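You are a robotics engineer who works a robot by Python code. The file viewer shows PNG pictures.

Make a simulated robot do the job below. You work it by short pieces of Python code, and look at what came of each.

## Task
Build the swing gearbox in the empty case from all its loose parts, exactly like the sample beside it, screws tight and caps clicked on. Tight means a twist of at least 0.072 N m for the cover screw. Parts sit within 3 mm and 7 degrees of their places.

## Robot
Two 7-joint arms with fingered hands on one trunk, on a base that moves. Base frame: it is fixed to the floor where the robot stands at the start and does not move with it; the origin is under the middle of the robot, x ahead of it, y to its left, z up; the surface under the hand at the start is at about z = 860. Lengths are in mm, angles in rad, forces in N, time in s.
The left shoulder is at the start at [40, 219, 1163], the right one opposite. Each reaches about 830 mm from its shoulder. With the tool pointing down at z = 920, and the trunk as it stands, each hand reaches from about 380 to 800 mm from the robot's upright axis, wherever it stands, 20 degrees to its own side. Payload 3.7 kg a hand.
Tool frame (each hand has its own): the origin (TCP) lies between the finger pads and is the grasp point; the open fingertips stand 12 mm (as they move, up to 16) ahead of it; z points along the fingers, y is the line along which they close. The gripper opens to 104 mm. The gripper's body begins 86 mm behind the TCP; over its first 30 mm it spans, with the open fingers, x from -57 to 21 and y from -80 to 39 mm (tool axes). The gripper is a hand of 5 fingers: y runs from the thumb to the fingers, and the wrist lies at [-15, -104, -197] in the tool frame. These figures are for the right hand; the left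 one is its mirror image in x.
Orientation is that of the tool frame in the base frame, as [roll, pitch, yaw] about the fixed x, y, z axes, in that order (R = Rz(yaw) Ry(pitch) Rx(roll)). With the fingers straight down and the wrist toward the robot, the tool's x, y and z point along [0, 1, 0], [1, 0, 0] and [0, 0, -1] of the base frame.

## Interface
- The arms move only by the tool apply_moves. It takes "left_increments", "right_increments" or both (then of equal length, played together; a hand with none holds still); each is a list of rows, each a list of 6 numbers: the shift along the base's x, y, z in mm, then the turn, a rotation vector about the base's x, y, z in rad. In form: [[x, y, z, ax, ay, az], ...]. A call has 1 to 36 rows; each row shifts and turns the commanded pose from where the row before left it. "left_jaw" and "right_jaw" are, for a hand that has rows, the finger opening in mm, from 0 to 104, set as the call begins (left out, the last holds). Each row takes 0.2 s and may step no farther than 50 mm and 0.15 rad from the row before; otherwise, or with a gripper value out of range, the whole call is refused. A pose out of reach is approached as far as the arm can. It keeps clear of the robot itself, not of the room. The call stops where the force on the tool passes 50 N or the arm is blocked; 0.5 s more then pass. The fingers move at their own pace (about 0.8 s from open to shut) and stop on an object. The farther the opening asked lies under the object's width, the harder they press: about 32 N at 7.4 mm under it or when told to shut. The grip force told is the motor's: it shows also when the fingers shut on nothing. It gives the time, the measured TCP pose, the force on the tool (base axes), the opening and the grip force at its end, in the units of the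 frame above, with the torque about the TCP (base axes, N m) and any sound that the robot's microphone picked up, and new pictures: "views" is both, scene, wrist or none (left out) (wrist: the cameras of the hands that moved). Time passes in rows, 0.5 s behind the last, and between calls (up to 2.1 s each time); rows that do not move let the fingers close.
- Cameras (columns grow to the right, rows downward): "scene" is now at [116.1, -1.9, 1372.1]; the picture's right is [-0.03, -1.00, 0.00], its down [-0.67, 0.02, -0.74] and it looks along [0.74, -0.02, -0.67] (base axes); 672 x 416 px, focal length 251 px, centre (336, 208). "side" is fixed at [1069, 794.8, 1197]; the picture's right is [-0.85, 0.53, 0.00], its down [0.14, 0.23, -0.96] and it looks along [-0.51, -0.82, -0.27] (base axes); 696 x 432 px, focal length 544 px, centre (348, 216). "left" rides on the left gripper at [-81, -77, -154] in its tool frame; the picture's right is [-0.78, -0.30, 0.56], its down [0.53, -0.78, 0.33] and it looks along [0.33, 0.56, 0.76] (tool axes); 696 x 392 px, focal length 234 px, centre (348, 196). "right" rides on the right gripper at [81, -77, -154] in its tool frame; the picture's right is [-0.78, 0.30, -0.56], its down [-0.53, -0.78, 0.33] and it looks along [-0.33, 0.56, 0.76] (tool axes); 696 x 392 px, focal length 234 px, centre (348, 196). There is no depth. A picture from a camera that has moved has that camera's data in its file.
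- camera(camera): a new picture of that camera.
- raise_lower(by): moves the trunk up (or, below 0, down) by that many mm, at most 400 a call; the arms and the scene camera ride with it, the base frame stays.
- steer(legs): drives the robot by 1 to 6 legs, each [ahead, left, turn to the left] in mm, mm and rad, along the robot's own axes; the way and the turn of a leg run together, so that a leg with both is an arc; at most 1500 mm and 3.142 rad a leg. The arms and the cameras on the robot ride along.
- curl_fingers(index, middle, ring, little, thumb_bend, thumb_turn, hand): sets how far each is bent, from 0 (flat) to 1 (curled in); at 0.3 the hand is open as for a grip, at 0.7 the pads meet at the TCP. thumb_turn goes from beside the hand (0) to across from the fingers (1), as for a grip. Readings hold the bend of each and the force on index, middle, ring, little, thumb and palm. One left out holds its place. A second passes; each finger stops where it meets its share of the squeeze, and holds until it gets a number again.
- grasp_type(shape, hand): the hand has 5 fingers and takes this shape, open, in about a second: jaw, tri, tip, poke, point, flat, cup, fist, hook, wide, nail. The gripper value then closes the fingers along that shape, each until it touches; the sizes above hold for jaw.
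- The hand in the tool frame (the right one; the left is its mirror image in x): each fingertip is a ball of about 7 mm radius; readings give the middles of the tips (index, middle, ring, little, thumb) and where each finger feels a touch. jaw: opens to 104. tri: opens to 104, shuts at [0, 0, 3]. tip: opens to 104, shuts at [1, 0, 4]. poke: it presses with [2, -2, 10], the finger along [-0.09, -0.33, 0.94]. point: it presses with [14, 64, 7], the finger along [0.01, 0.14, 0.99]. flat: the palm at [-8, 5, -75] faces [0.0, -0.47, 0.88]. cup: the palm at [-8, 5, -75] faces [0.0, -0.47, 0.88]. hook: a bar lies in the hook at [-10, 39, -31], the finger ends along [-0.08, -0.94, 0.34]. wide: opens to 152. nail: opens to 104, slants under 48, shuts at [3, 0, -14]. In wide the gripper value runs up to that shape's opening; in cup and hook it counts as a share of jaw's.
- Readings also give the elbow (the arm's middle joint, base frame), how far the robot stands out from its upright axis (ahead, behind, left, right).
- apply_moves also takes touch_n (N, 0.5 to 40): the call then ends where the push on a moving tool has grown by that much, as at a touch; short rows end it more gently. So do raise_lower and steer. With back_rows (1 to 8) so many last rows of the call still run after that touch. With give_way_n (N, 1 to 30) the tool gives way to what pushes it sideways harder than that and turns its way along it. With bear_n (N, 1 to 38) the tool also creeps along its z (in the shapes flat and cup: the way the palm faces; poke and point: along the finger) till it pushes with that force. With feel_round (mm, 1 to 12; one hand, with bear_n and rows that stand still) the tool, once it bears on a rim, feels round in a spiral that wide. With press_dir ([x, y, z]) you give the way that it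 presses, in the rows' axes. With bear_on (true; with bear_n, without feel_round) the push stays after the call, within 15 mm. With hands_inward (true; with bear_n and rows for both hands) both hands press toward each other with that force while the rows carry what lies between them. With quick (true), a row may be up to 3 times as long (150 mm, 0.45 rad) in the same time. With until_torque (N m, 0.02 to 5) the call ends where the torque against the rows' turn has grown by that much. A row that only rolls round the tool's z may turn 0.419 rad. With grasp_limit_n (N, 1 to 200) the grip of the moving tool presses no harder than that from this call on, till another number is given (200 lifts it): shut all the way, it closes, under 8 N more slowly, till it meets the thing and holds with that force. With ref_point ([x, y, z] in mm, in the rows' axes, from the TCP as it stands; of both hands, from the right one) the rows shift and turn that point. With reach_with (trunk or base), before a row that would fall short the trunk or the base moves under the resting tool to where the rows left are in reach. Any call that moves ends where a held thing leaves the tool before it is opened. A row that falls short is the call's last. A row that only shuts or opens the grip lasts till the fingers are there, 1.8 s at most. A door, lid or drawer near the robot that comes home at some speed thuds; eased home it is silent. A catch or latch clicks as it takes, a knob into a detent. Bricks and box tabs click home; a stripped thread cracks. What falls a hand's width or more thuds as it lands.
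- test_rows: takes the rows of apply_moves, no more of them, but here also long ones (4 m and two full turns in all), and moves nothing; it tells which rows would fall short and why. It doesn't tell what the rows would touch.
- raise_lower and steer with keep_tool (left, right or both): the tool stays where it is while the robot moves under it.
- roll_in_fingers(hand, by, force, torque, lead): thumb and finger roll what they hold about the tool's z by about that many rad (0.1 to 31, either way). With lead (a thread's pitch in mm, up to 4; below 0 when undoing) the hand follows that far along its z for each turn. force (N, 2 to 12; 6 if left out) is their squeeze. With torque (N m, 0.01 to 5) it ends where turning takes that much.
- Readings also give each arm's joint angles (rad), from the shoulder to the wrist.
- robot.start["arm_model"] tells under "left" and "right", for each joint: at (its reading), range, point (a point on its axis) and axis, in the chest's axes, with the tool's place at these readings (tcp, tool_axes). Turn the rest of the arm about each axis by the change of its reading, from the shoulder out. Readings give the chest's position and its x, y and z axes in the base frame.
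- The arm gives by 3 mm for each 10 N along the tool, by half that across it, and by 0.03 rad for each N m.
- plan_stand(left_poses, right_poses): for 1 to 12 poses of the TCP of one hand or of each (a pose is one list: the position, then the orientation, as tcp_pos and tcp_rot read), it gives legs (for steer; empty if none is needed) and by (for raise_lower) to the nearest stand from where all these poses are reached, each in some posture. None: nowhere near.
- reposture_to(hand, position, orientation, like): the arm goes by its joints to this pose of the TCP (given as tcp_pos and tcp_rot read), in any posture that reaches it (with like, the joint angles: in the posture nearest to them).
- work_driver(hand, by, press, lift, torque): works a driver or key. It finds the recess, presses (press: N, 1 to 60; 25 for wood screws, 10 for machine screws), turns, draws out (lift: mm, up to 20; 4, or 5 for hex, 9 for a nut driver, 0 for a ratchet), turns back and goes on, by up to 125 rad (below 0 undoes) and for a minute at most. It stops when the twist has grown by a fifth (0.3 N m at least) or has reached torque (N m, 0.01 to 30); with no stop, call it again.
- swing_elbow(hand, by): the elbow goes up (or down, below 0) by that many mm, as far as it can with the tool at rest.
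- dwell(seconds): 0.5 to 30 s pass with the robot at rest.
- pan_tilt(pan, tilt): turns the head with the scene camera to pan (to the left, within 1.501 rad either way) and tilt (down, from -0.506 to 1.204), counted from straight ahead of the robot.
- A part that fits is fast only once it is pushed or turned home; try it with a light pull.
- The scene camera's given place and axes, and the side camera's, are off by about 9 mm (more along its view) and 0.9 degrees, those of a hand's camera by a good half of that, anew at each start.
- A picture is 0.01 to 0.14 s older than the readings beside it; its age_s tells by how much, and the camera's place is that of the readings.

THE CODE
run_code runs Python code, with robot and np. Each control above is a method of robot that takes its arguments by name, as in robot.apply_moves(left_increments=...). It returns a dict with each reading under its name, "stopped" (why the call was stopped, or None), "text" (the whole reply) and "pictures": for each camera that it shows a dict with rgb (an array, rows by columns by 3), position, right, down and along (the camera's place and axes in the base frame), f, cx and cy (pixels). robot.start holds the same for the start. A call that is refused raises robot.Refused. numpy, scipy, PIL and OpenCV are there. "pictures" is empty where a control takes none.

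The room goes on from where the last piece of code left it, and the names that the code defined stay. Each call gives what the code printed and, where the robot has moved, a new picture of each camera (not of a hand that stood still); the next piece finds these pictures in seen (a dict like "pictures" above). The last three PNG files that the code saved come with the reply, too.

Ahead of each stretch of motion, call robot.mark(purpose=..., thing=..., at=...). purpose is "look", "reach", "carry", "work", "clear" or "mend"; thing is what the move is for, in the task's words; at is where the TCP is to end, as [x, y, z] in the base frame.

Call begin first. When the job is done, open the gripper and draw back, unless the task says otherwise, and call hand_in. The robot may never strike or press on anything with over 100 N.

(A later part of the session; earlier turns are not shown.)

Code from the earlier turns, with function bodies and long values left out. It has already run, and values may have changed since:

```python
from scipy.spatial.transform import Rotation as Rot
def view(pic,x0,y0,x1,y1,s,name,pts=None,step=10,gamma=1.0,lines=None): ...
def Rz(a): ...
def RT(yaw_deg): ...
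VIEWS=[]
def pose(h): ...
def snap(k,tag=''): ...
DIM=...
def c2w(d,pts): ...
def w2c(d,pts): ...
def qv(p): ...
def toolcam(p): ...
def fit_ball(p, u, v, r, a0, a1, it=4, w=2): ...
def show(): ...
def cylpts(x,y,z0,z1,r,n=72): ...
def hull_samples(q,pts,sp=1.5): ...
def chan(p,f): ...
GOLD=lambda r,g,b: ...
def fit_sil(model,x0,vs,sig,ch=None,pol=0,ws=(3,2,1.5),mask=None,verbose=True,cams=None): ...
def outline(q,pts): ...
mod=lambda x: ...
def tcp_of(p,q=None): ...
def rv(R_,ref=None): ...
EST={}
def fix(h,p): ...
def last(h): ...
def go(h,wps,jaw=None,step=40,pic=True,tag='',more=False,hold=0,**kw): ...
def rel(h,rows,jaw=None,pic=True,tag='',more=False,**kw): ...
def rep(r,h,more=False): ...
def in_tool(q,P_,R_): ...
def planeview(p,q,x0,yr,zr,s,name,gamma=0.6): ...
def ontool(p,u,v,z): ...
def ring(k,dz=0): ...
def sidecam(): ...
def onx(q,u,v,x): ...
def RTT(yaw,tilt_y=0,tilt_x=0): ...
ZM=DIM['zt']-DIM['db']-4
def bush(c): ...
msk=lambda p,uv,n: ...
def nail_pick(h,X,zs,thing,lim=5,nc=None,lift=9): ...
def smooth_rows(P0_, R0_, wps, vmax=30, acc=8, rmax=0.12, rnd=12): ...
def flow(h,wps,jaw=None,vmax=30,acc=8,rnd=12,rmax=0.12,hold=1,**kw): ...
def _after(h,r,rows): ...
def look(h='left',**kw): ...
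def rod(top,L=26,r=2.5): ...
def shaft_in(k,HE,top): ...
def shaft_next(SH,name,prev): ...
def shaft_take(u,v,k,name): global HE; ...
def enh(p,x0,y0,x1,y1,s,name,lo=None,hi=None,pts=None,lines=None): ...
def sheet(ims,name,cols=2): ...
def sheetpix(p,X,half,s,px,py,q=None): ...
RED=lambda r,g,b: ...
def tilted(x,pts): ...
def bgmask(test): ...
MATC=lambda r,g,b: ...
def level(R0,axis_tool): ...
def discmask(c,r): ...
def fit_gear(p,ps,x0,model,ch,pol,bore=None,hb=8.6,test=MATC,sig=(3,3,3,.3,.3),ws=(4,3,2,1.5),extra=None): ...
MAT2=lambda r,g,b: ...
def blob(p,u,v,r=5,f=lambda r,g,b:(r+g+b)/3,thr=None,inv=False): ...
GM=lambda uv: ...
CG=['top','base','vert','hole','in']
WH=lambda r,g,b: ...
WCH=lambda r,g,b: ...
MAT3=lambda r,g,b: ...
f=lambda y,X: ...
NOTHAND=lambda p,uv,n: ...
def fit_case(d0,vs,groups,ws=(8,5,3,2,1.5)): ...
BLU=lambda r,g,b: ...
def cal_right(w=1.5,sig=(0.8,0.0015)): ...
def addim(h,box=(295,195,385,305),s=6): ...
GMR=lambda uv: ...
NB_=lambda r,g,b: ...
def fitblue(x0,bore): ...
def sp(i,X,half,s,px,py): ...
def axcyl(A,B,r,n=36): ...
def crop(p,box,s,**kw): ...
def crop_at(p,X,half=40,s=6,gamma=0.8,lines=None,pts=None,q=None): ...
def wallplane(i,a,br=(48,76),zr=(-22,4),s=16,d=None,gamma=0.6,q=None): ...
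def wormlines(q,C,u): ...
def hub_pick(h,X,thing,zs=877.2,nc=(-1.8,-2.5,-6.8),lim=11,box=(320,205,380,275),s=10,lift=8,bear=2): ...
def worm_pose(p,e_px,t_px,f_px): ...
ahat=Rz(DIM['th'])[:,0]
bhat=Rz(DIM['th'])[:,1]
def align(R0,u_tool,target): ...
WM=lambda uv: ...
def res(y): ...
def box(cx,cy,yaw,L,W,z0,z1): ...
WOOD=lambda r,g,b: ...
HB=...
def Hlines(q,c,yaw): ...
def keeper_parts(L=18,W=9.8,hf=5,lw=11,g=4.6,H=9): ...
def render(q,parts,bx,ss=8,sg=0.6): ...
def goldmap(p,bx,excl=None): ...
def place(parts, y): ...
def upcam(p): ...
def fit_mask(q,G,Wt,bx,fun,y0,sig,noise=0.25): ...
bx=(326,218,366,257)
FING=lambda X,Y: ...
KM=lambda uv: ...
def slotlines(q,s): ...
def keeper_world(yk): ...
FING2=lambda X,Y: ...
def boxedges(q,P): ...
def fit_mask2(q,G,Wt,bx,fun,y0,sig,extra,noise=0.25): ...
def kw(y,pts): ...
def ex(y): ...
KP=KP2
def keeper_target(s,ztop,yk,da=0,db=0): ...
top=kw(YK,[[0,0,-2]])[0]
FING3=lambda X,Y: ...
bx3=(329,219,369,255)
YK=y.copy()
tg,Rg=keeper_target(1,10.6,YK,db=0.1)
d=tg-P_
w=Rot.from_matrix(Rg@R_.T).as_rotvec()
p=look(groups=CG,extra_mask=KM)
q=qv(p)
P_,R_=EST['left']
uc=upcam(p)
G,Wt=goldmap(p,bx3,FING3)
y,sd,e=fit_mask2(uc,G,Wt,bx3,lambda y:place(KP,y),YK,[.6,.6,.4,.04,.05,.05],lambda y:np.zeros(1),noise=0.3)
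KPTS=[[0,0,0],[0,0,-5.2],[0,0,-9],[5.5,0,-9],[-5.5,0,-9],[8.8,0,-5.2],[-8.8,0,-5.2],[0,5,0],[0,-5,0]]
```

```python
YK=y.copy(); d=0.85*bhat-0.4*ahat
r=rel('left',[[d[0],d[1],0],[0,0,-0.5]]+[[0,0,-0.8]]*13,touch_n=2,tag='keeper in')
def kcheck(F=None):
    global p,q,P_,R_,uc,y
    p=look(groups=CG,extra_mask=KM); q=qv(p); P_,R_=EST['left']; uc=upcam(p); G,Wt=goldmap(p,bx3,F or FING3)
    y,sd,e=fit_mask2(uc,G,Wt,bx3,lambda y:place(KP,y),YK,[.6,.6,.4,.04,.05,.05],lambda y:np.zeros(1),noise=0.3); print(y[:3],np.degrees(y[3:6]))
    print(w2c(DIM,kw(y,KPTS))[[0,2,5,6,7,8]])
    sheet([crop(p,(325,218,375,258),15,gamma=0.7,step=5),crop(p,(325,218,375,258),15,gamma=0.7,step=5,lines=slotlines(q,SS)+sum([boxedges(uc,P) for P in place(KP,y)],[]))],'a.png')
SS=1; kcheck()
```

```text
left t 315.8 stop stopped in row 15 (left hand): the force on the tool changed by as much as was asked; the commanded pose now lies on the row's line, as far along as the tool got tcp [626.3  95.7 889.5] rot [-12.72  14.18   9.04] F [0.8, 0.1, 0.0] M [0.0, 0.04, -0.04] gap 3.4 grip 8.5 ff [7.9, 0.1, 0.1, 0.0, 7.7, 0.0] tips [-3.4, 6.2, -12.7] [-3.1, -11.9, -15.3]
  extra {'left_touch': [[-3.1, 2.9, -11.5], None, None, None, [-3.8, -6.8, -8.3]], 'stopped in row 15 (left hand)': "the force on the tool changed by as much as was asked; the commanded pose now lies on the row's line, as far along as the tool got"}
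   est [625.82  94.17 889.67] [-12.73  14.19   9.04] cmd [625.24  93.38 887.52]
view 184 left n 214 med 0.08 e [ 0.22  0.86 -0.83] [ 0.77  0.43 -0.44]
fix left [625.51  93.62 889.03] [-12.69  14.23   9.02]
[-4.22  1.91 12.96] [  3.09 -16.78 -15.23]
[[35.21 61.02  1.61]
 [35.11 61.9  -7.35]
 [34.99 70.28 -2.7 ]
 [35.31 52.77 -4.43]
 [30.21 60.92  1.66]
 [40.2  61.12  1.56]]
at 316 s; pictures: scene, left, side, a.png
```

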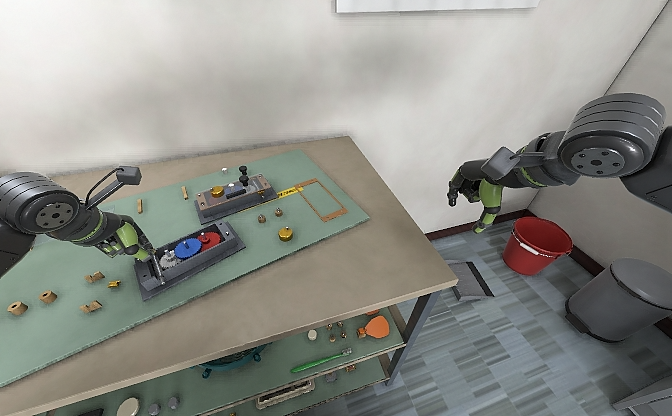

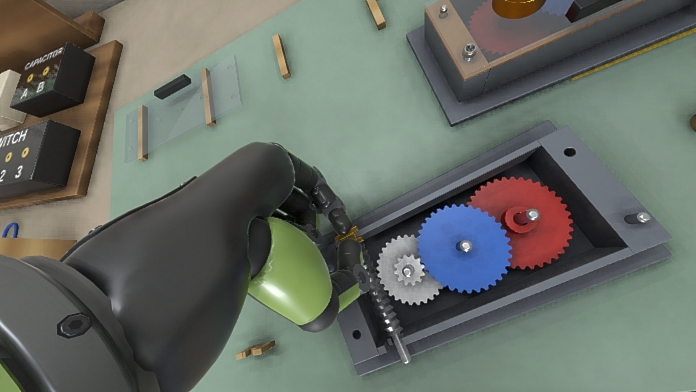

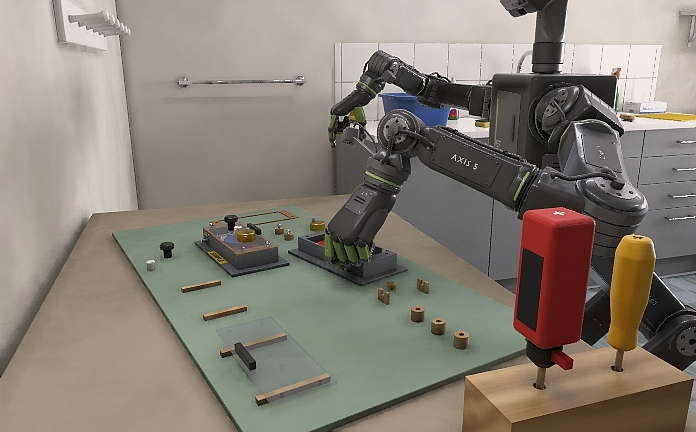

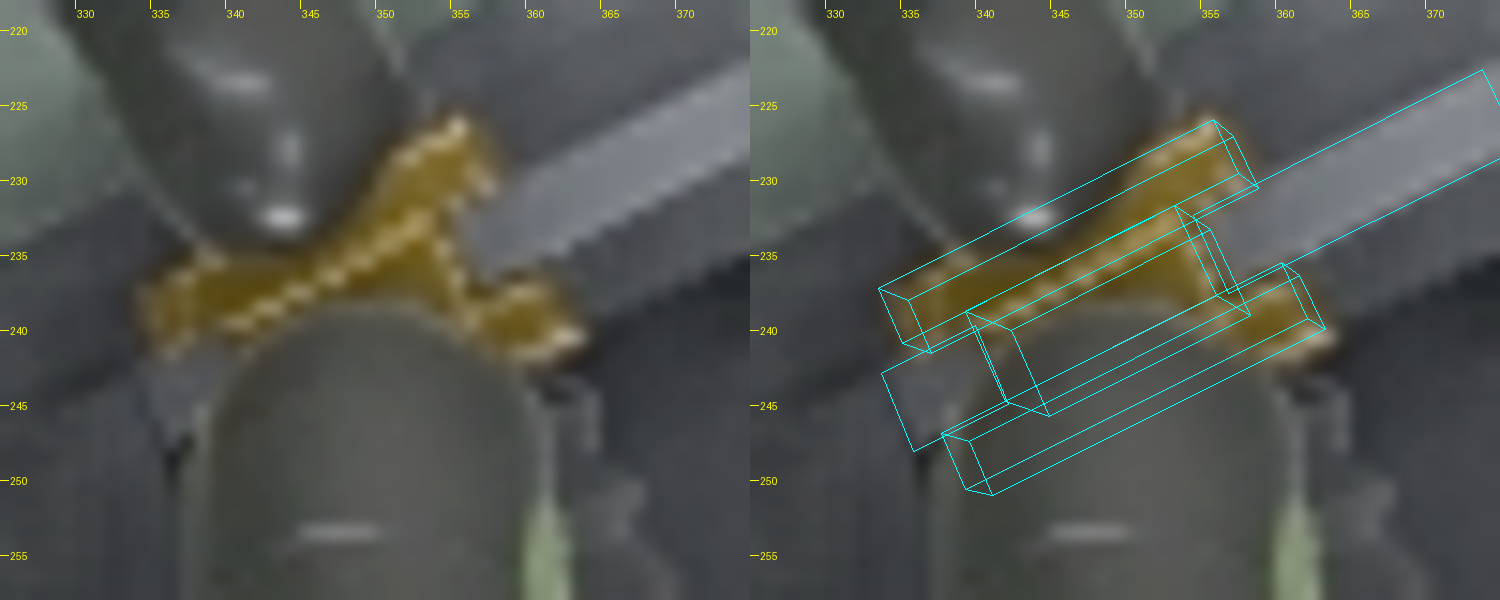

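```python
P_,R_=EST['left']
robot.mark(purpose='clear',thing='second keeper',at=(P_+[0,0,25]).round().tolist())
r=rel('left',[[0,0,0.3],[0,0,0.7],[0,0,1],[0,0,4],[0,0,9],[0,0,10]],jaw=20,grasp_limit_n=20,tag='keeper released')
p=look(groups=CG); q=qv(p)
KH=lambda s,z=-1.3:[c2w(DIM,P@Rz(np.pi/2).T+[35*s,61.1,z]) for P in KP]
ims=[crop_at(p,KH(1)[2].mean(0),24,14,lines=[outline(q,P) for P in KH(1)[:2]])]
K1c=np.array([603.4,167.0,879.2]); 
def RTH(yaw,t): return Rot.from_rotvec(-np.radians(t)*np.array([-np.sin(np.radians(yaw)),np.cos(np.radians(yaw)),0])).as_matrix()@RT(yaw)   # thumb side down by t
Rg=RTH(-15,6); print((Rg@[0,-10,0])[2]); NK=np.array([-3.2,-1.3,-7.3]); tg=np.r_[K1c[:2],ZM]-Rg@NK
robot.mark(purpose='reach',thing='first keeper',at=tg.round().tolist())
r=flow('left',[(tg+[3,-8,48],Rg),(tg+[0,0,23],None)],vmax=24,acc=8,rnd=12,hold=2,tag='over keeper1')
p=look(groups=CG); q=qv(p); ps=snap('side')
ims.append(crop_at(ps,KH(1)[2].mean(0),21,16,q=sidecam(),lines=[outline(sidecam(),P) for P in KH(1)[:2]])); sheet(ims,'b.png')
view(p,320,205,420,320,9,'a.png',gamma=0.8,lines=Hlines(q,K1c,np.radians(67))+[outline(q,box(*HB[:2],np.pi/2,HB[2],HB[3],ZM,HB[4]))])
```

```text
left t 318.1 stop None tcp [624.1  94.8 913.6] rot [-12.73  14.17   9.1 ] F [0.9, 0.0, -0.1] M [-0.01, -0.02, 0.0] gap 20.6 grip 0.0 ff [0.1, 0.0, 0.1, 0.1, 0.1, 0.0] tips [-2.4, 17.8, -13.7] [-1.8, -18.2, -15.7]
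   est [624.97  93.95 914.25] [-12.72  14.22   9.05] cmd [625.51  93.62 914.03]
view 185 left n 220 med 0.1 e [-0.31 -0.29 -1.2 ] [0.33 0.35 0.02]
fix left [624.74  93.3  914.  ] [-12.74  14.26   9.05]
-1.0452846326765346
rows 10
left t 320.8 stop None tcp [606.7 171.1 885.6] rot [ -1.14  -6.03 -14.97] F [0.0, -0.4, 0.0] M [-0.02, -0.01, -0.03] gap 20.6 grip 0.1 ff [0.1, 0.0, 0.0, 0.0, 0.0, 0.0] tips [-2.4, 17.8, -13.7] [-1.8, -18.2, -15.7]
  extra {'left_mean force': [-0.08, 0.15, -0.24], 'right_mean force': [-0.06, 0.12, 0.26]}
   est [606.31 170.29 885.93] [ -1.04  -5.95 -14.99] cmd [606.21 169.56 886.25]
view 186 left n 184 med 0.12 e [-0.28 -0.32 -0.29] [ 0.16 -0.28 -1.72]
fix left [605.87 169.99 885.57] [ -1.27  -5.87 -15.1 ]
at 321 s; pictures: scene, left, side, b.png, a.png
```

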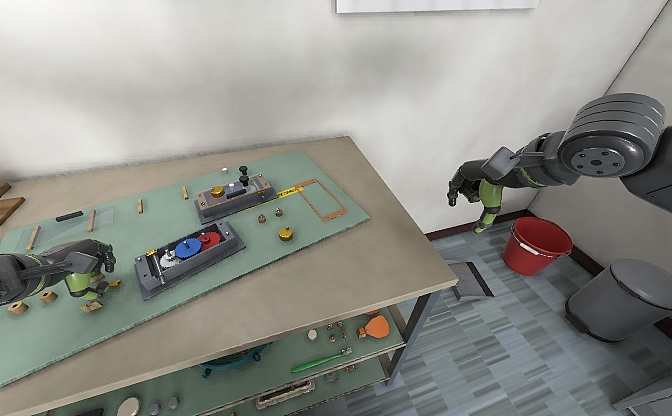

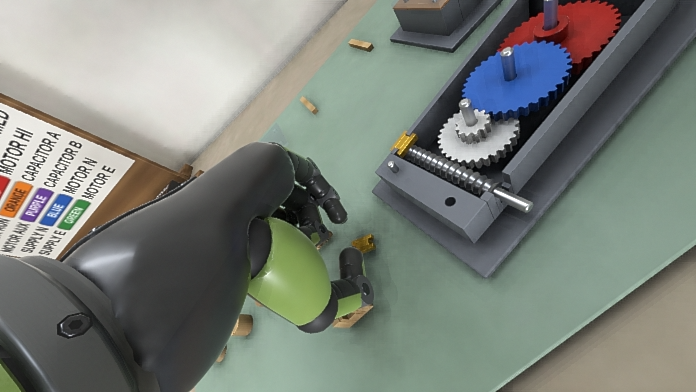

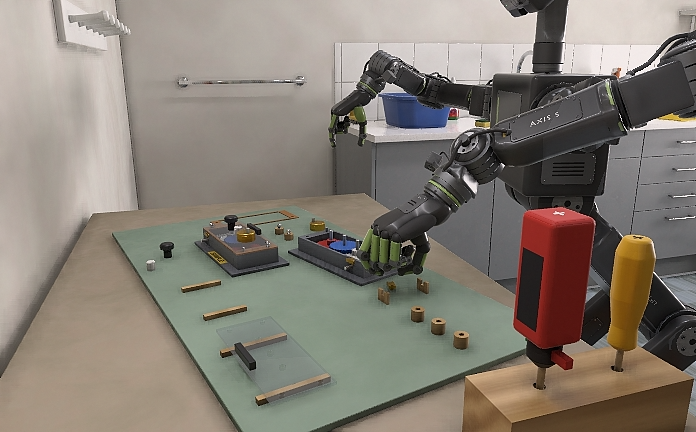

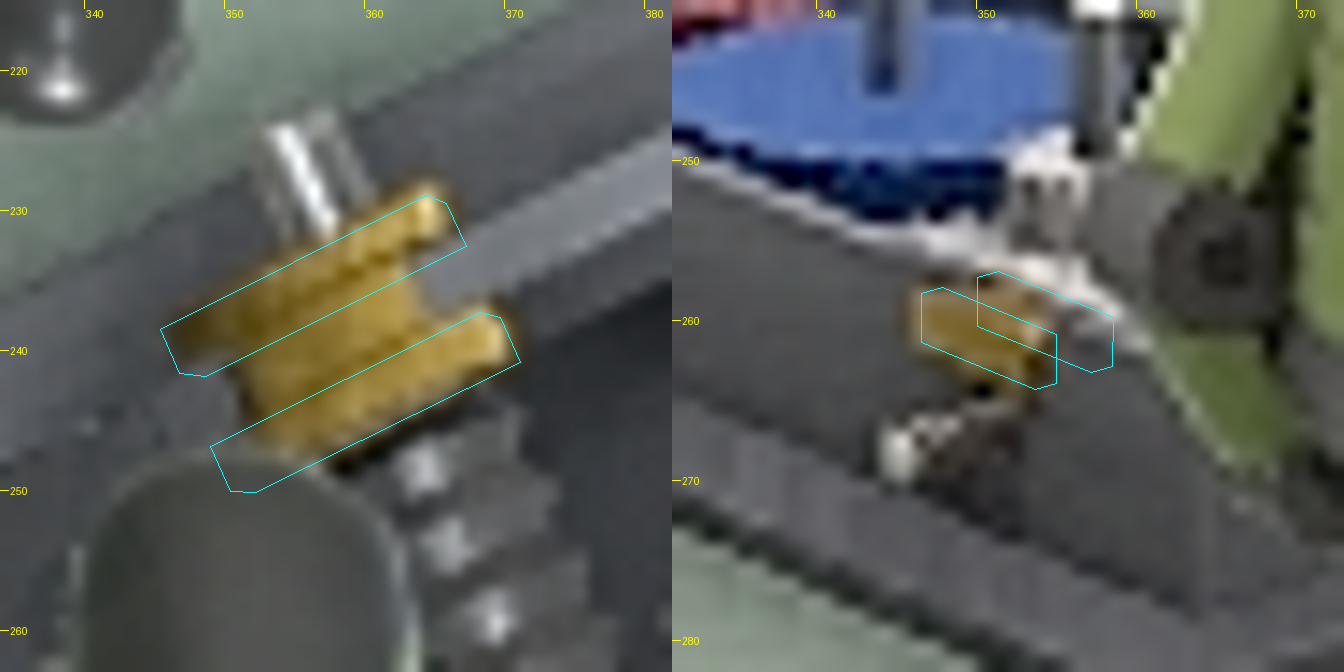

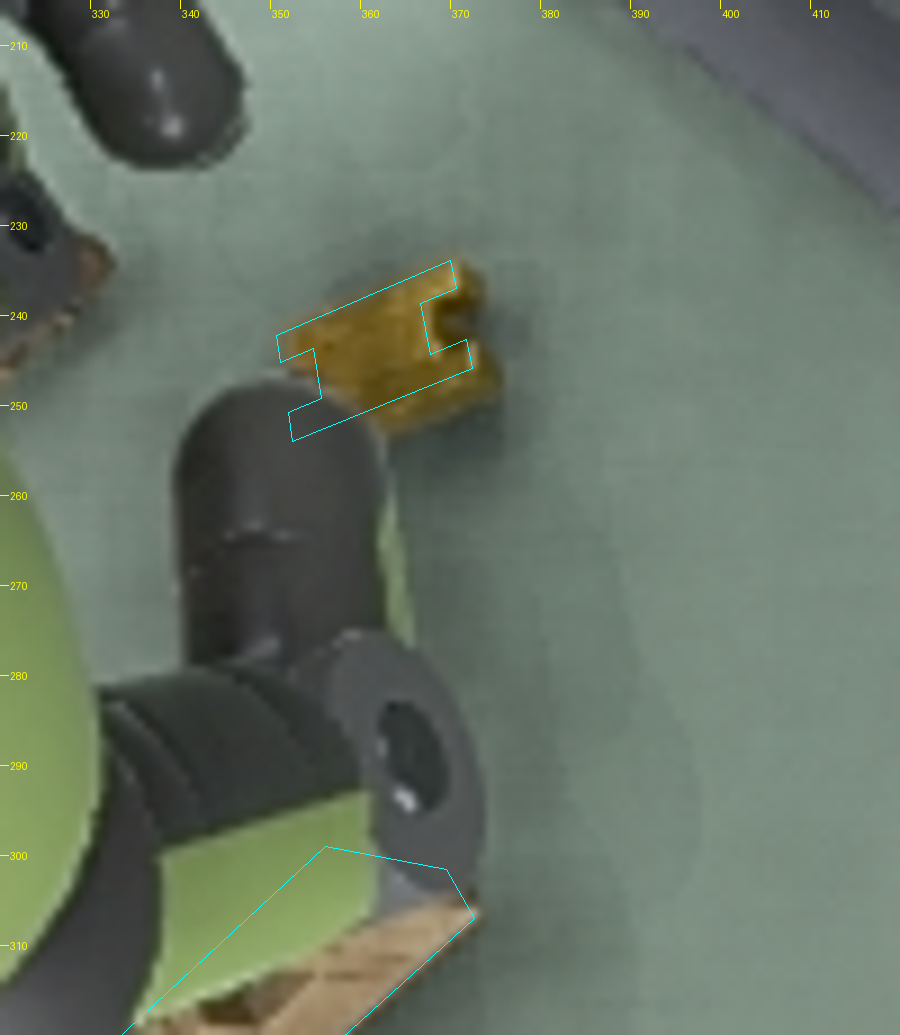

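```python
P_,R_=EST['left']; d=np.r_[K1c[:2]+[-0.2,0],ZM+0.4]-R_@np.array([-2.2,-1.2,-7.3])-P_; print(d); ims=[]
r=rel('left',[[d[0],d[1],-2],[0,0,-5],[0,0,-5],[0,0,-5],[0,0,d[2]+17+2],[0,0,-2],[0,0,0]],touch_n=3,tag='nail down'); ims.append(crop(last('left'),(315,205,380,270),9,gamma=0.7))
if not r['stopped'] or EST['left'][0][2]<866:
    r=rel('left',[[0,0,0]]*7,jaw=0,grasp_limit_n=5,bear_n=2.5,tag='nail shut'); ims.append(crop(last('left'),(315,205,380,270),9,gamma=0.7))
    robot.mark(purpose='carry',thing='first keeper',at=(P_+d+[0,0,8]).round().tolist())
    r=rel('left',[[0,0,2],[0,0,3],[0,0,3]],tag='nail lift'); ims.append(crop(last('left'),(315,205,380,270),9,gamma=0.7))
sheet(ims,'a.png',3)
```

```text
[ -0.23  -1.43 -21.95]
left t 322.5 stop None tcp [605.7 169.6 863.4] rot [ -1.12  -5.91 -14.91] F [0.1, -2.7, 1.0] M [0.09, 0.04, 0.06] gap 20.0 grip 0.0 ff [0.0, 0.0, 0.1, 0.0, 2.8, 0.0] tips [-2.4, 17.8, -13.7] [-3.2, -16.5, -15.2]
  extra {'left_touch': [None, None, None, None, [7.9, -40.7, -27.6]]}
   est [605.23 168.92 863.65] [ -1.2   -5.89 -14.98] cmd [605.64 168.56 863.62]
left t 325.3 stop None tcp [606.6 169.7 861.9] rot [ -1.21  -6.08 -15.08] F [-0.6, -0.7, 3.1] M [0.06, 0.03, 0.07] gap 6.2 grip 4.9 ff [4.7, 0.2, 0.1, 0.0, 7.0, 0.0] tips [-3.9, 8.9, -14.1] [-2.7, -13.2, -16.7]
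  extra {'left_mean force': [-0.27, -1.53, 2.85], 'left_touch': [[-2.9, 3.7, -13.8], None, None, None, [-3.7, -8.0, -14.3]], 'right_mean force': [0.2, 0.0, -0.12]}
   est [605.89 169.1  863.25] [ -1.2   -5.98 -14.97] cmd [605.23 168.92 863.65]
left t 326.4 stop None tcp [604.8 170.2 869.4] rot [ -1.21  -6.08 -15.08] F [0.2, 0.8, -0.1] M [0.04, -0.01, 0.02] gap 6.1 grip 2.9 ff [3.4, 0.1, 0.0, 0.0, 3.9, 0.1] tips [-3.9, 8.9, -14.1] [-3.0, -13.2, -15.3]
  extra {'left_touch': [[-2.3, 3.0, -14.5], None, None, None, [-3.4, -7.0, -15.4]]}
   est [605.43 169.6  870.4 ] [ -1.2   -5.99 -15.01] cmd [605.89 169.1  871.25]
at 326 s; pictures: scene, left, side, a.png
```

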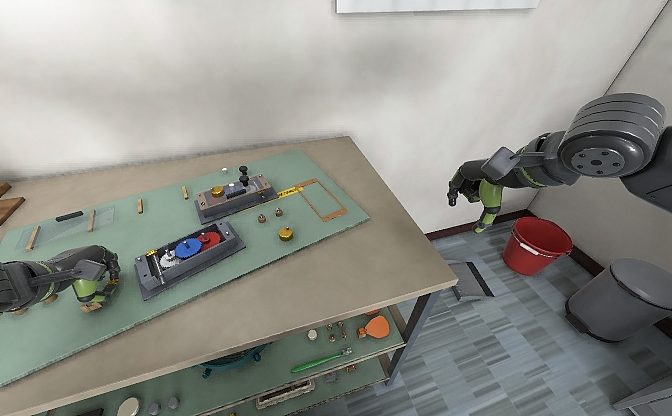

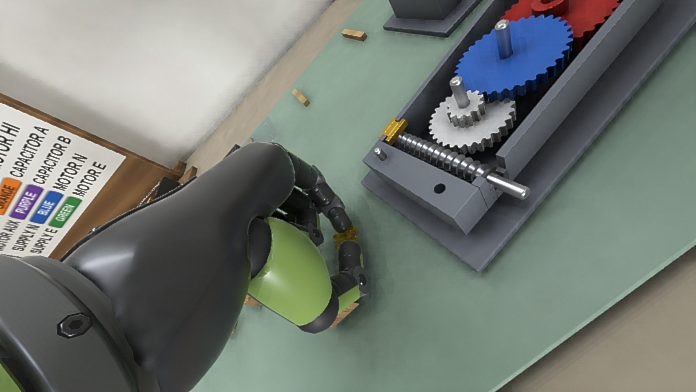

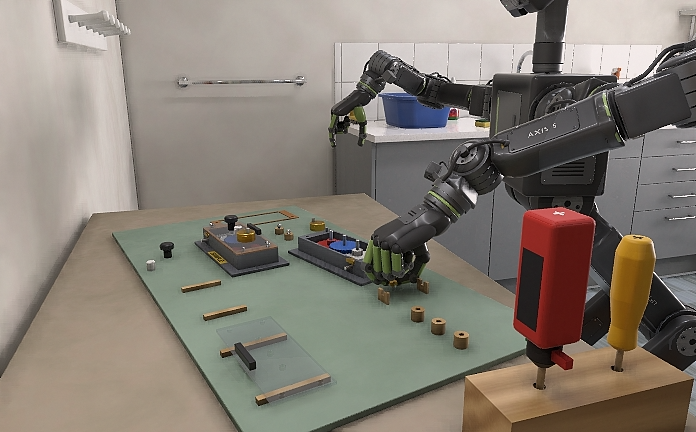

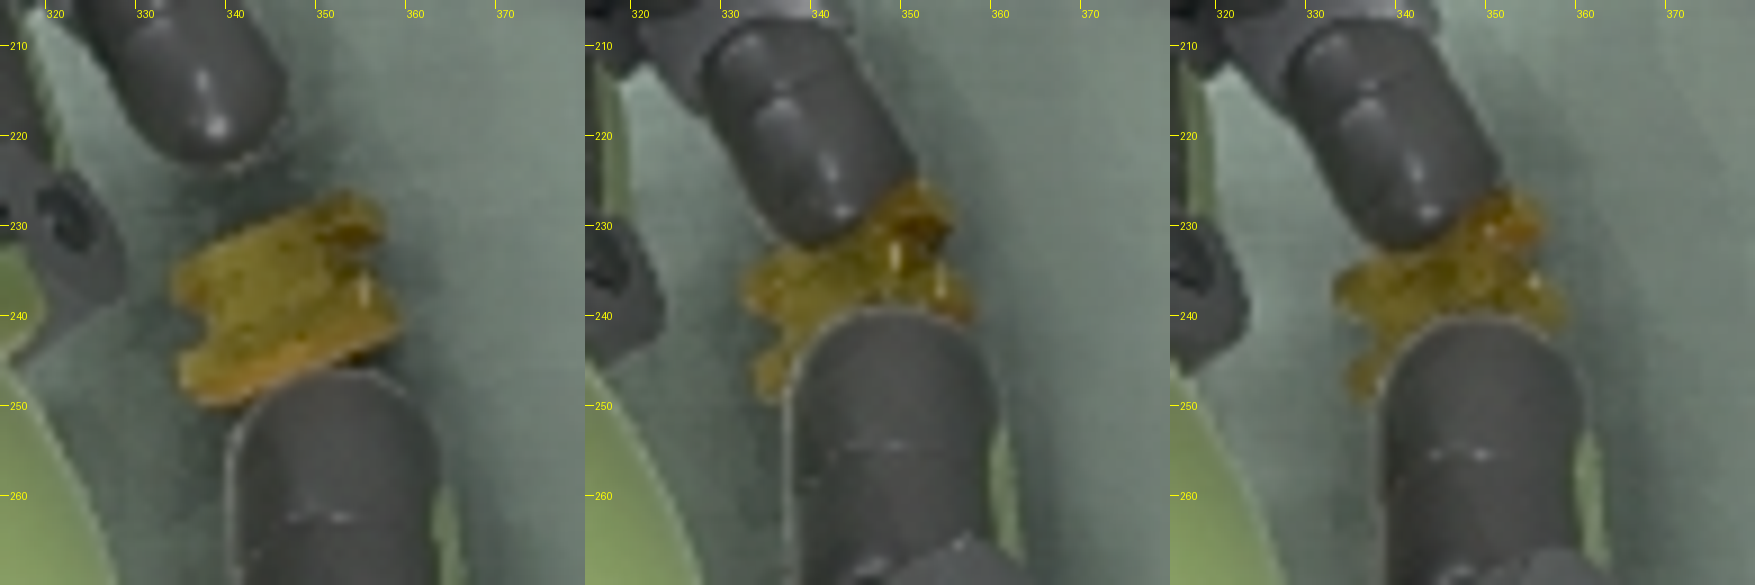

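```python
p=look(groups=CG); P_,R_=EST['left']; uc=upcam(p)
FING=lambda X,Y:(np.hypot(X-348.6,Y-251.6)<13.2)|((X>335)&(X<362)&(Y>251))|(np.hypot(X-342,Y-223)<10.5)|((Y<223.5)&(X<351))
G,Wt=goldmap(p,bx,FING)
y,sd,e=fit_mask2(uc,G,Wt,bx,lambda y:place(KP,y),[-3,1.5,16.3,-0.08,0,0.1],[1,.7,.6,.08,.04,.04],lambda y:np.zeros(1),noise=0.3); print(y[:3],np.degrees(y[3:6])); YK=y.copy()
SS=-1; tg,Rg=keeper_target(-1,12.5,YK); print(tg,rv(Rg))
robot.mark(purpose='carry',thing='first keeper',at=(tg-[0,0,13]).round().tolist())
r=flow('left',[(P_+[0,-6,38],None),(tg+[0,0,11],Rg),(tg,None)],vmax=16,acc=4,rnd=9,hold=2,tag='keeper over slot')
bx3=bx; kcheck(FING); ps=snap('side'); bs=(370,232,402,262)
sheet([crop(ps,bs,20,gamma=0.7,step=5),crop(ps,bs,20,gamma=0.7,step=5,lines=sum([boxedges(sidecam(),P) for P in keeper_world(y)],[]))],'b.png')
```

```text
view 190 left n 167 med 0.12 e [-0.32 -0.17 -0.84] [ 1.1  -0.31 -0.68]
fix left [605.19 169.6  869.51] [ -1.14  -5.94 -15.02]
[-2.59  1.17 15.72] [-6.08  5.33  5.78]
[559.68  87.06 898.26] [ 5.43 -5.7  14.37]
rows 14
left t 329.6 stop None tcp [562.9  87.8 899.8] rot [ 5.63 -5.63 14.22] F [-0.2, -0.3, 0.1] M [-0.02, -0.01, -0.01] gap 6.2 grip 3.1 ff [2.5, 0.1, 0.0, 0.0, 2.4, 0.1] tips [-3.9, 8.9, -14.1] [-3.0, -13.2, -15.3]
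  extra {'left_mean force': [-0.22, -0.05, -0.1], 'left_touch': [[-2.7, 3.8, -13.3], None, None, None, [-3.2, -6.8, -15.5]], 'right_mean force': [-0.47, 0.05, 0.35]}
   est [561.33  86.82 899.43] [ 5.55 -5.62 14.31] cmd [559.68  87.06 898.26]
view 191 left n 172 med 0.14 e [-0.02  0.02 -1.16] [-0.09  0.65 -0.67]
fix left [561.92  85.48 899.43] [ 5.62 -5.45 14.27]
[-3.41  1.48 15.63] [-3.1   1.43  2.89]
[[-33.15  58.33  13.47]
 [-32.72  58.95   4.5 ]
 [-33.4   67.46   8.87]
 [-32.4   49.92   7.71]
 [-38.13  58.06  13.21]
 [-28.16  58.6   13.73]]
at 330 s; pictures: scene, left, side, a.png, b.png
```

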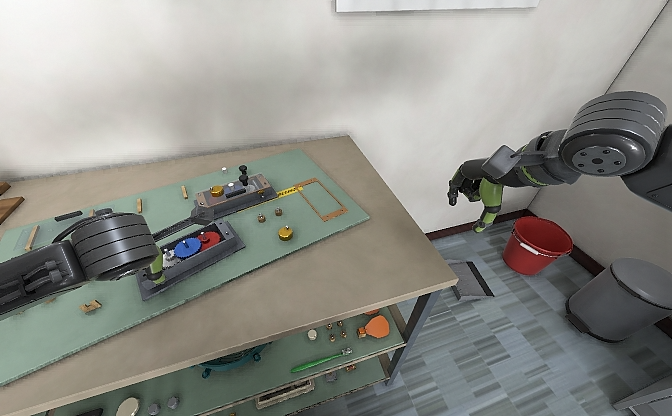

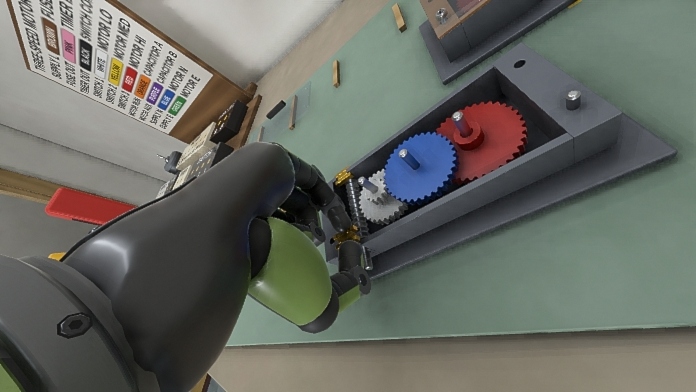

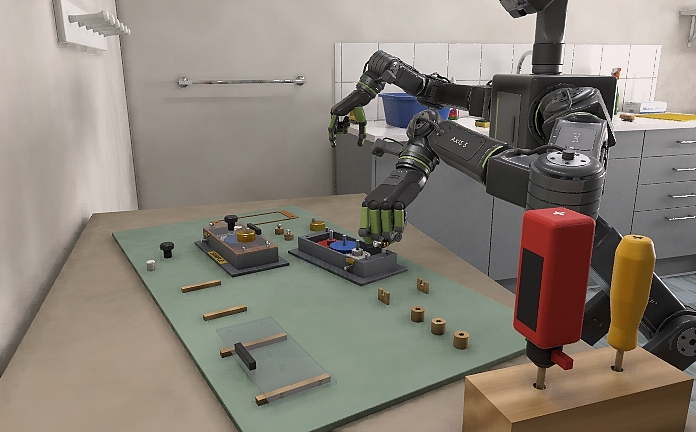

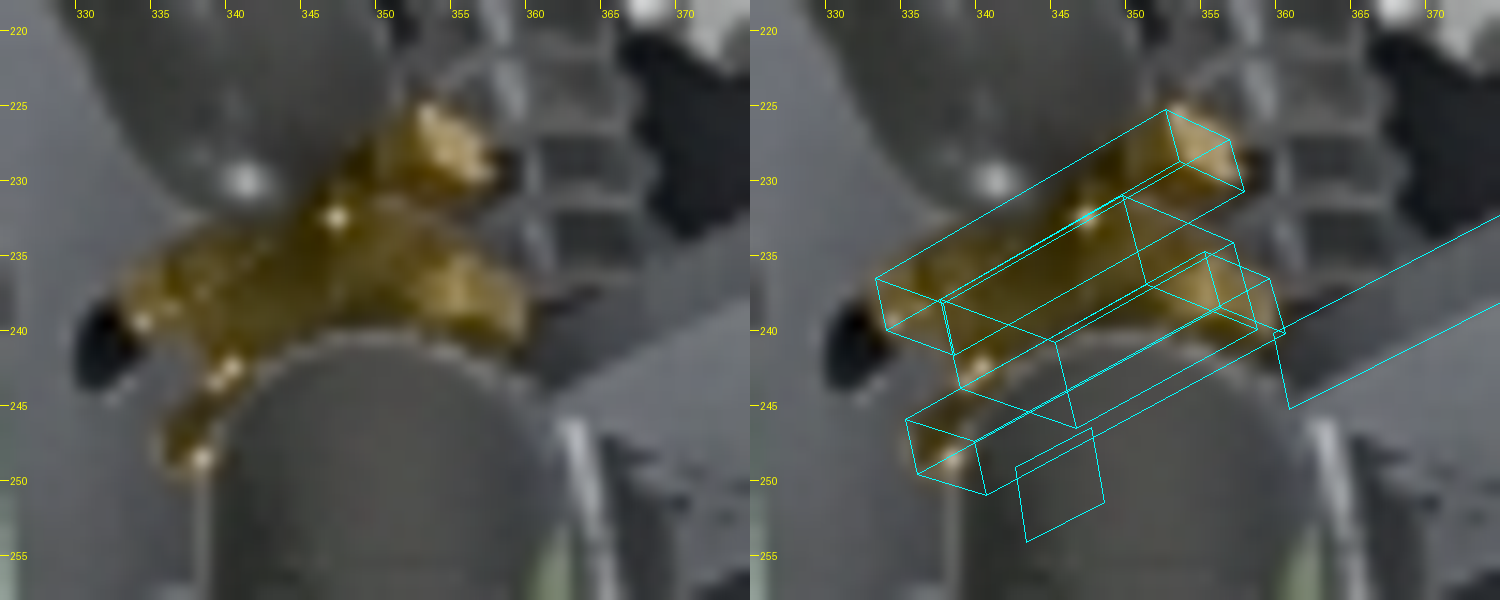

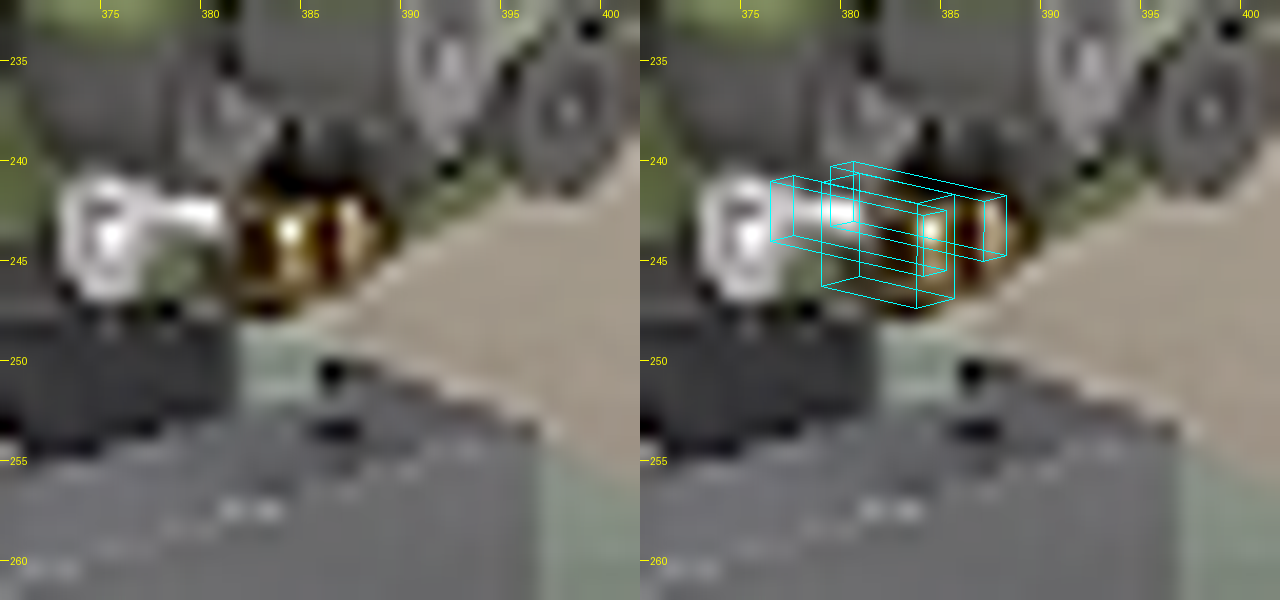

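```python
YK=y.copy(); tg,Rg=keeper_target(-1,10.8,YK); d=tg-P_; w=Rot.from_matrix(Rg@R_.T).as_rotvec(); print(d,np.degrees(w))
r=rel('left',[[*(d/2),*(w/2)],[*(d/2),*(w/2)],[0,0,0]],tag='keeper centred'); kcheck(FING); ps=snap('side')
sheet([crop(ps,bs,20,gamma=0.7,step=5),crop(ps,bs,20,gamma=0.7,step=5,lines=sum([boxedges(sidecam(),P) for P in keeper_world(y)],[]))],'b.png')
```

```text
[-2.56  1.27 -3.08] [-4.22  2.26 -3.16]
left t 330.3 stop None tcp [559.   89.6 895.7] rot [ 1.73 -2.98 11.14] F [-0.1, -0.7, -0.1] M [-0.04, -0.02, -0.01] gap 6.2 grip 3.3 ff [2.4, 0.0, 0.1, 0.0, 2.5, 0.1] tips [-3.9, 8.9, -14.1] [-3.0, -13.2, -15.3]
  extra {'left_touch': [[-2.9, 4.1, -14.2], None, None, None, [-3.3, -7.8, -14.7]]}
   est [559.27  87.62 895.81] [ 1.64 -2.91 11.2 ] cmd [559.36  86.74 896.35]
view 193 left n 172 med 0.12 e [-0.81  0.78  0.82] [ 0.76  0.99 -1.94]
fix left [558.65  87.59 896.04] [ 1.7  -2.88 11.18]
[-3.02  1.25 15.75] [-3.29  2.38  4.1 ]
[[-35.4   62.39  10.63]
 [-35.58  62.27   1.63]
 [-35.47  71.12   5.31]
 [-35.54  53.52   5.55]
 [-40.4   62.42  10.73]
 [-30.4   62.37  10.53]]
at 330 s; pictures: scene, left, side, a.png, b.png
```

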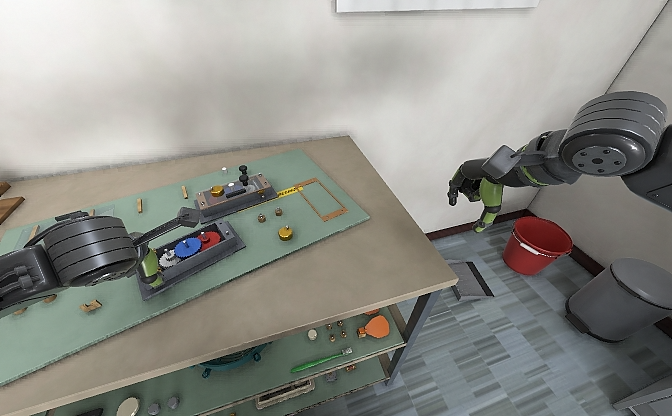

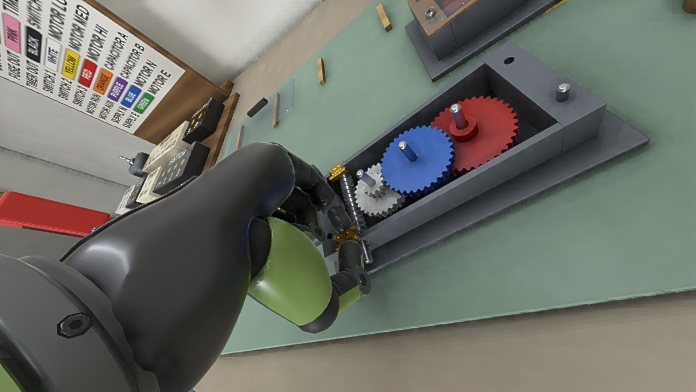

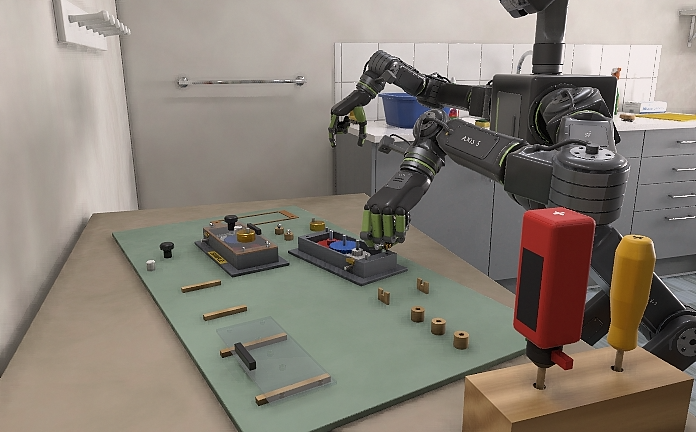

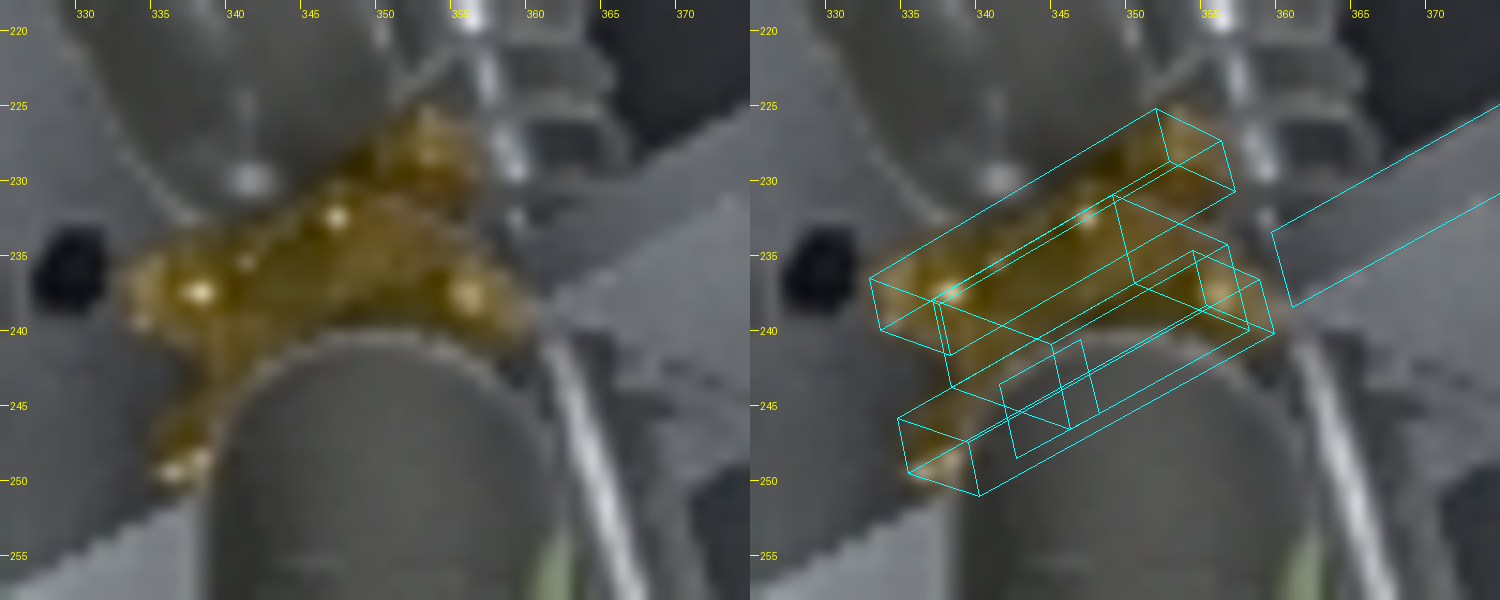

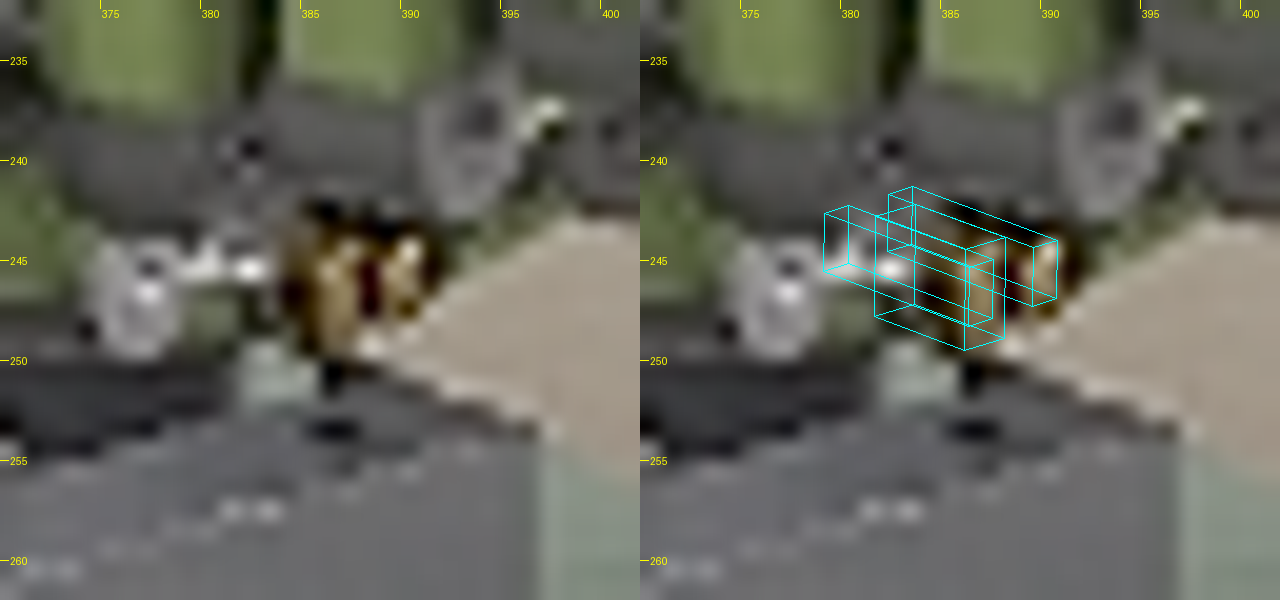

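```python
YK=y.copy(); d=0.6*ahat-1.25*bhat
robot.mark(purpose='work',thing='first keeper',at=(P_+d-[0,0,11]).round().tolist())
r=rel('left',[[d[0],d[1],0],[0,0,-0.5]]+[[0,0,-0.8]]*13,touch_n=1.6,tag='keeper in'); kcheck(FING)
```

```text
left t 334.1 stop stopped in row 15 (left hand): the force on the tool changed by as much as was asked; the commanded pose now lies on the row's line, as far along as the tool got tcp [560.4  87.3 886.5] rot [ 1.74 -2.98 11.26] F [0.5, -0.1, -0.4] M [0.02, -0.01, 0.03] gap 6.2 grip 3.3 ff [2.9, 0.0, 0.0, 0.1, 2.7, 0.0] tips [-3.9, 8.9, -14.1] [-3.0, -13.2, -15.3]
  extra {'left_touch': [[-3.1, 4.5, -13.9], None, None, None, [-3.3, -7.4, -15.1]], 'stopped in row 15 (left hand)': "the force on the tool changed by as much as was asked; the commanded pose now lies on the row's line, as far along as the tool got"}
   est [559.92  86.88 886.08] [ 1.71 -2.96 11.22] cmd [559.42  86.44 885.14]
view 195 left n 168 med 0.09 e [-0.28 -0.26 -0.22] [-0.88  0.66 -1.34]
fix left [559.19  85.99 885.33] [ 1.63 -2.91 11.1 ]
[-2.24  0.84 15.75] [-3.89  5.23 -6.72]
[[-34.74  61.55  -0.04]
 [-33.24  60.95  -8.9 ]
 [-33.71  69.99  -5.72]
 [-34.03  52.43  -4.59]
 [-39.67  61.59  -0.88]
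 [-29.81  61.52   0.8 ]]
at 334 s; pictures: scene, left, side, a.png
```

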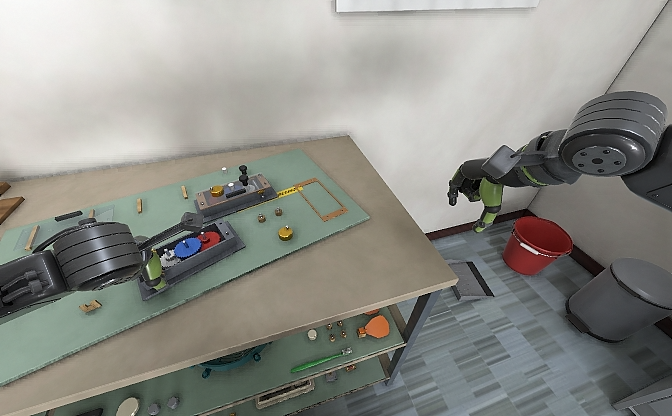

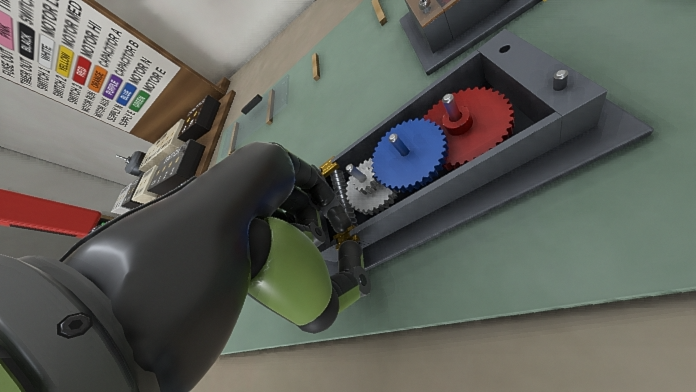

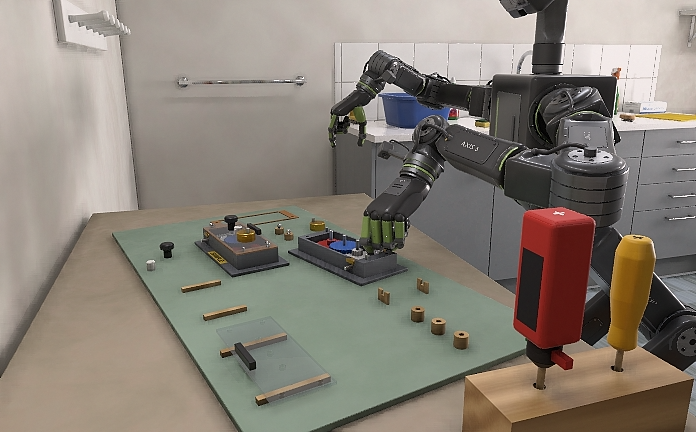

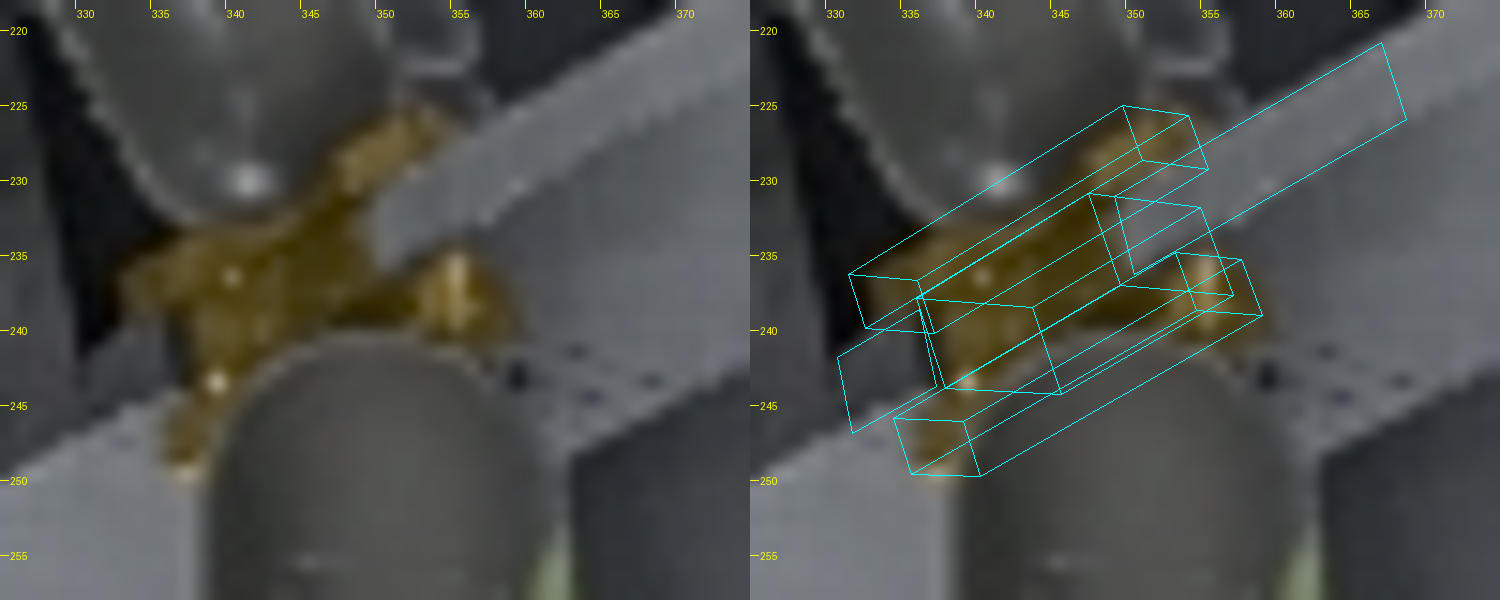

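```python
import inspect
print(EST['left'], pose('left'))
```

```text
(array([559.19,  85.99, 885.33]), array([[-0.19,  0.98,  0.05],
       [ 0.98,  0.19,  0.03],
       [ 0.02,  0.05, -1.  ]])) (array([560.4,  87.3, 886.5]), array([[-0.2 ,  0.98,  0.05],
       [ 0.98,  0.19,  0.04],
       [ 0.02,  0.05, -1.  ]]))
at 334 s; pictures: none, as the robot has not moved
```

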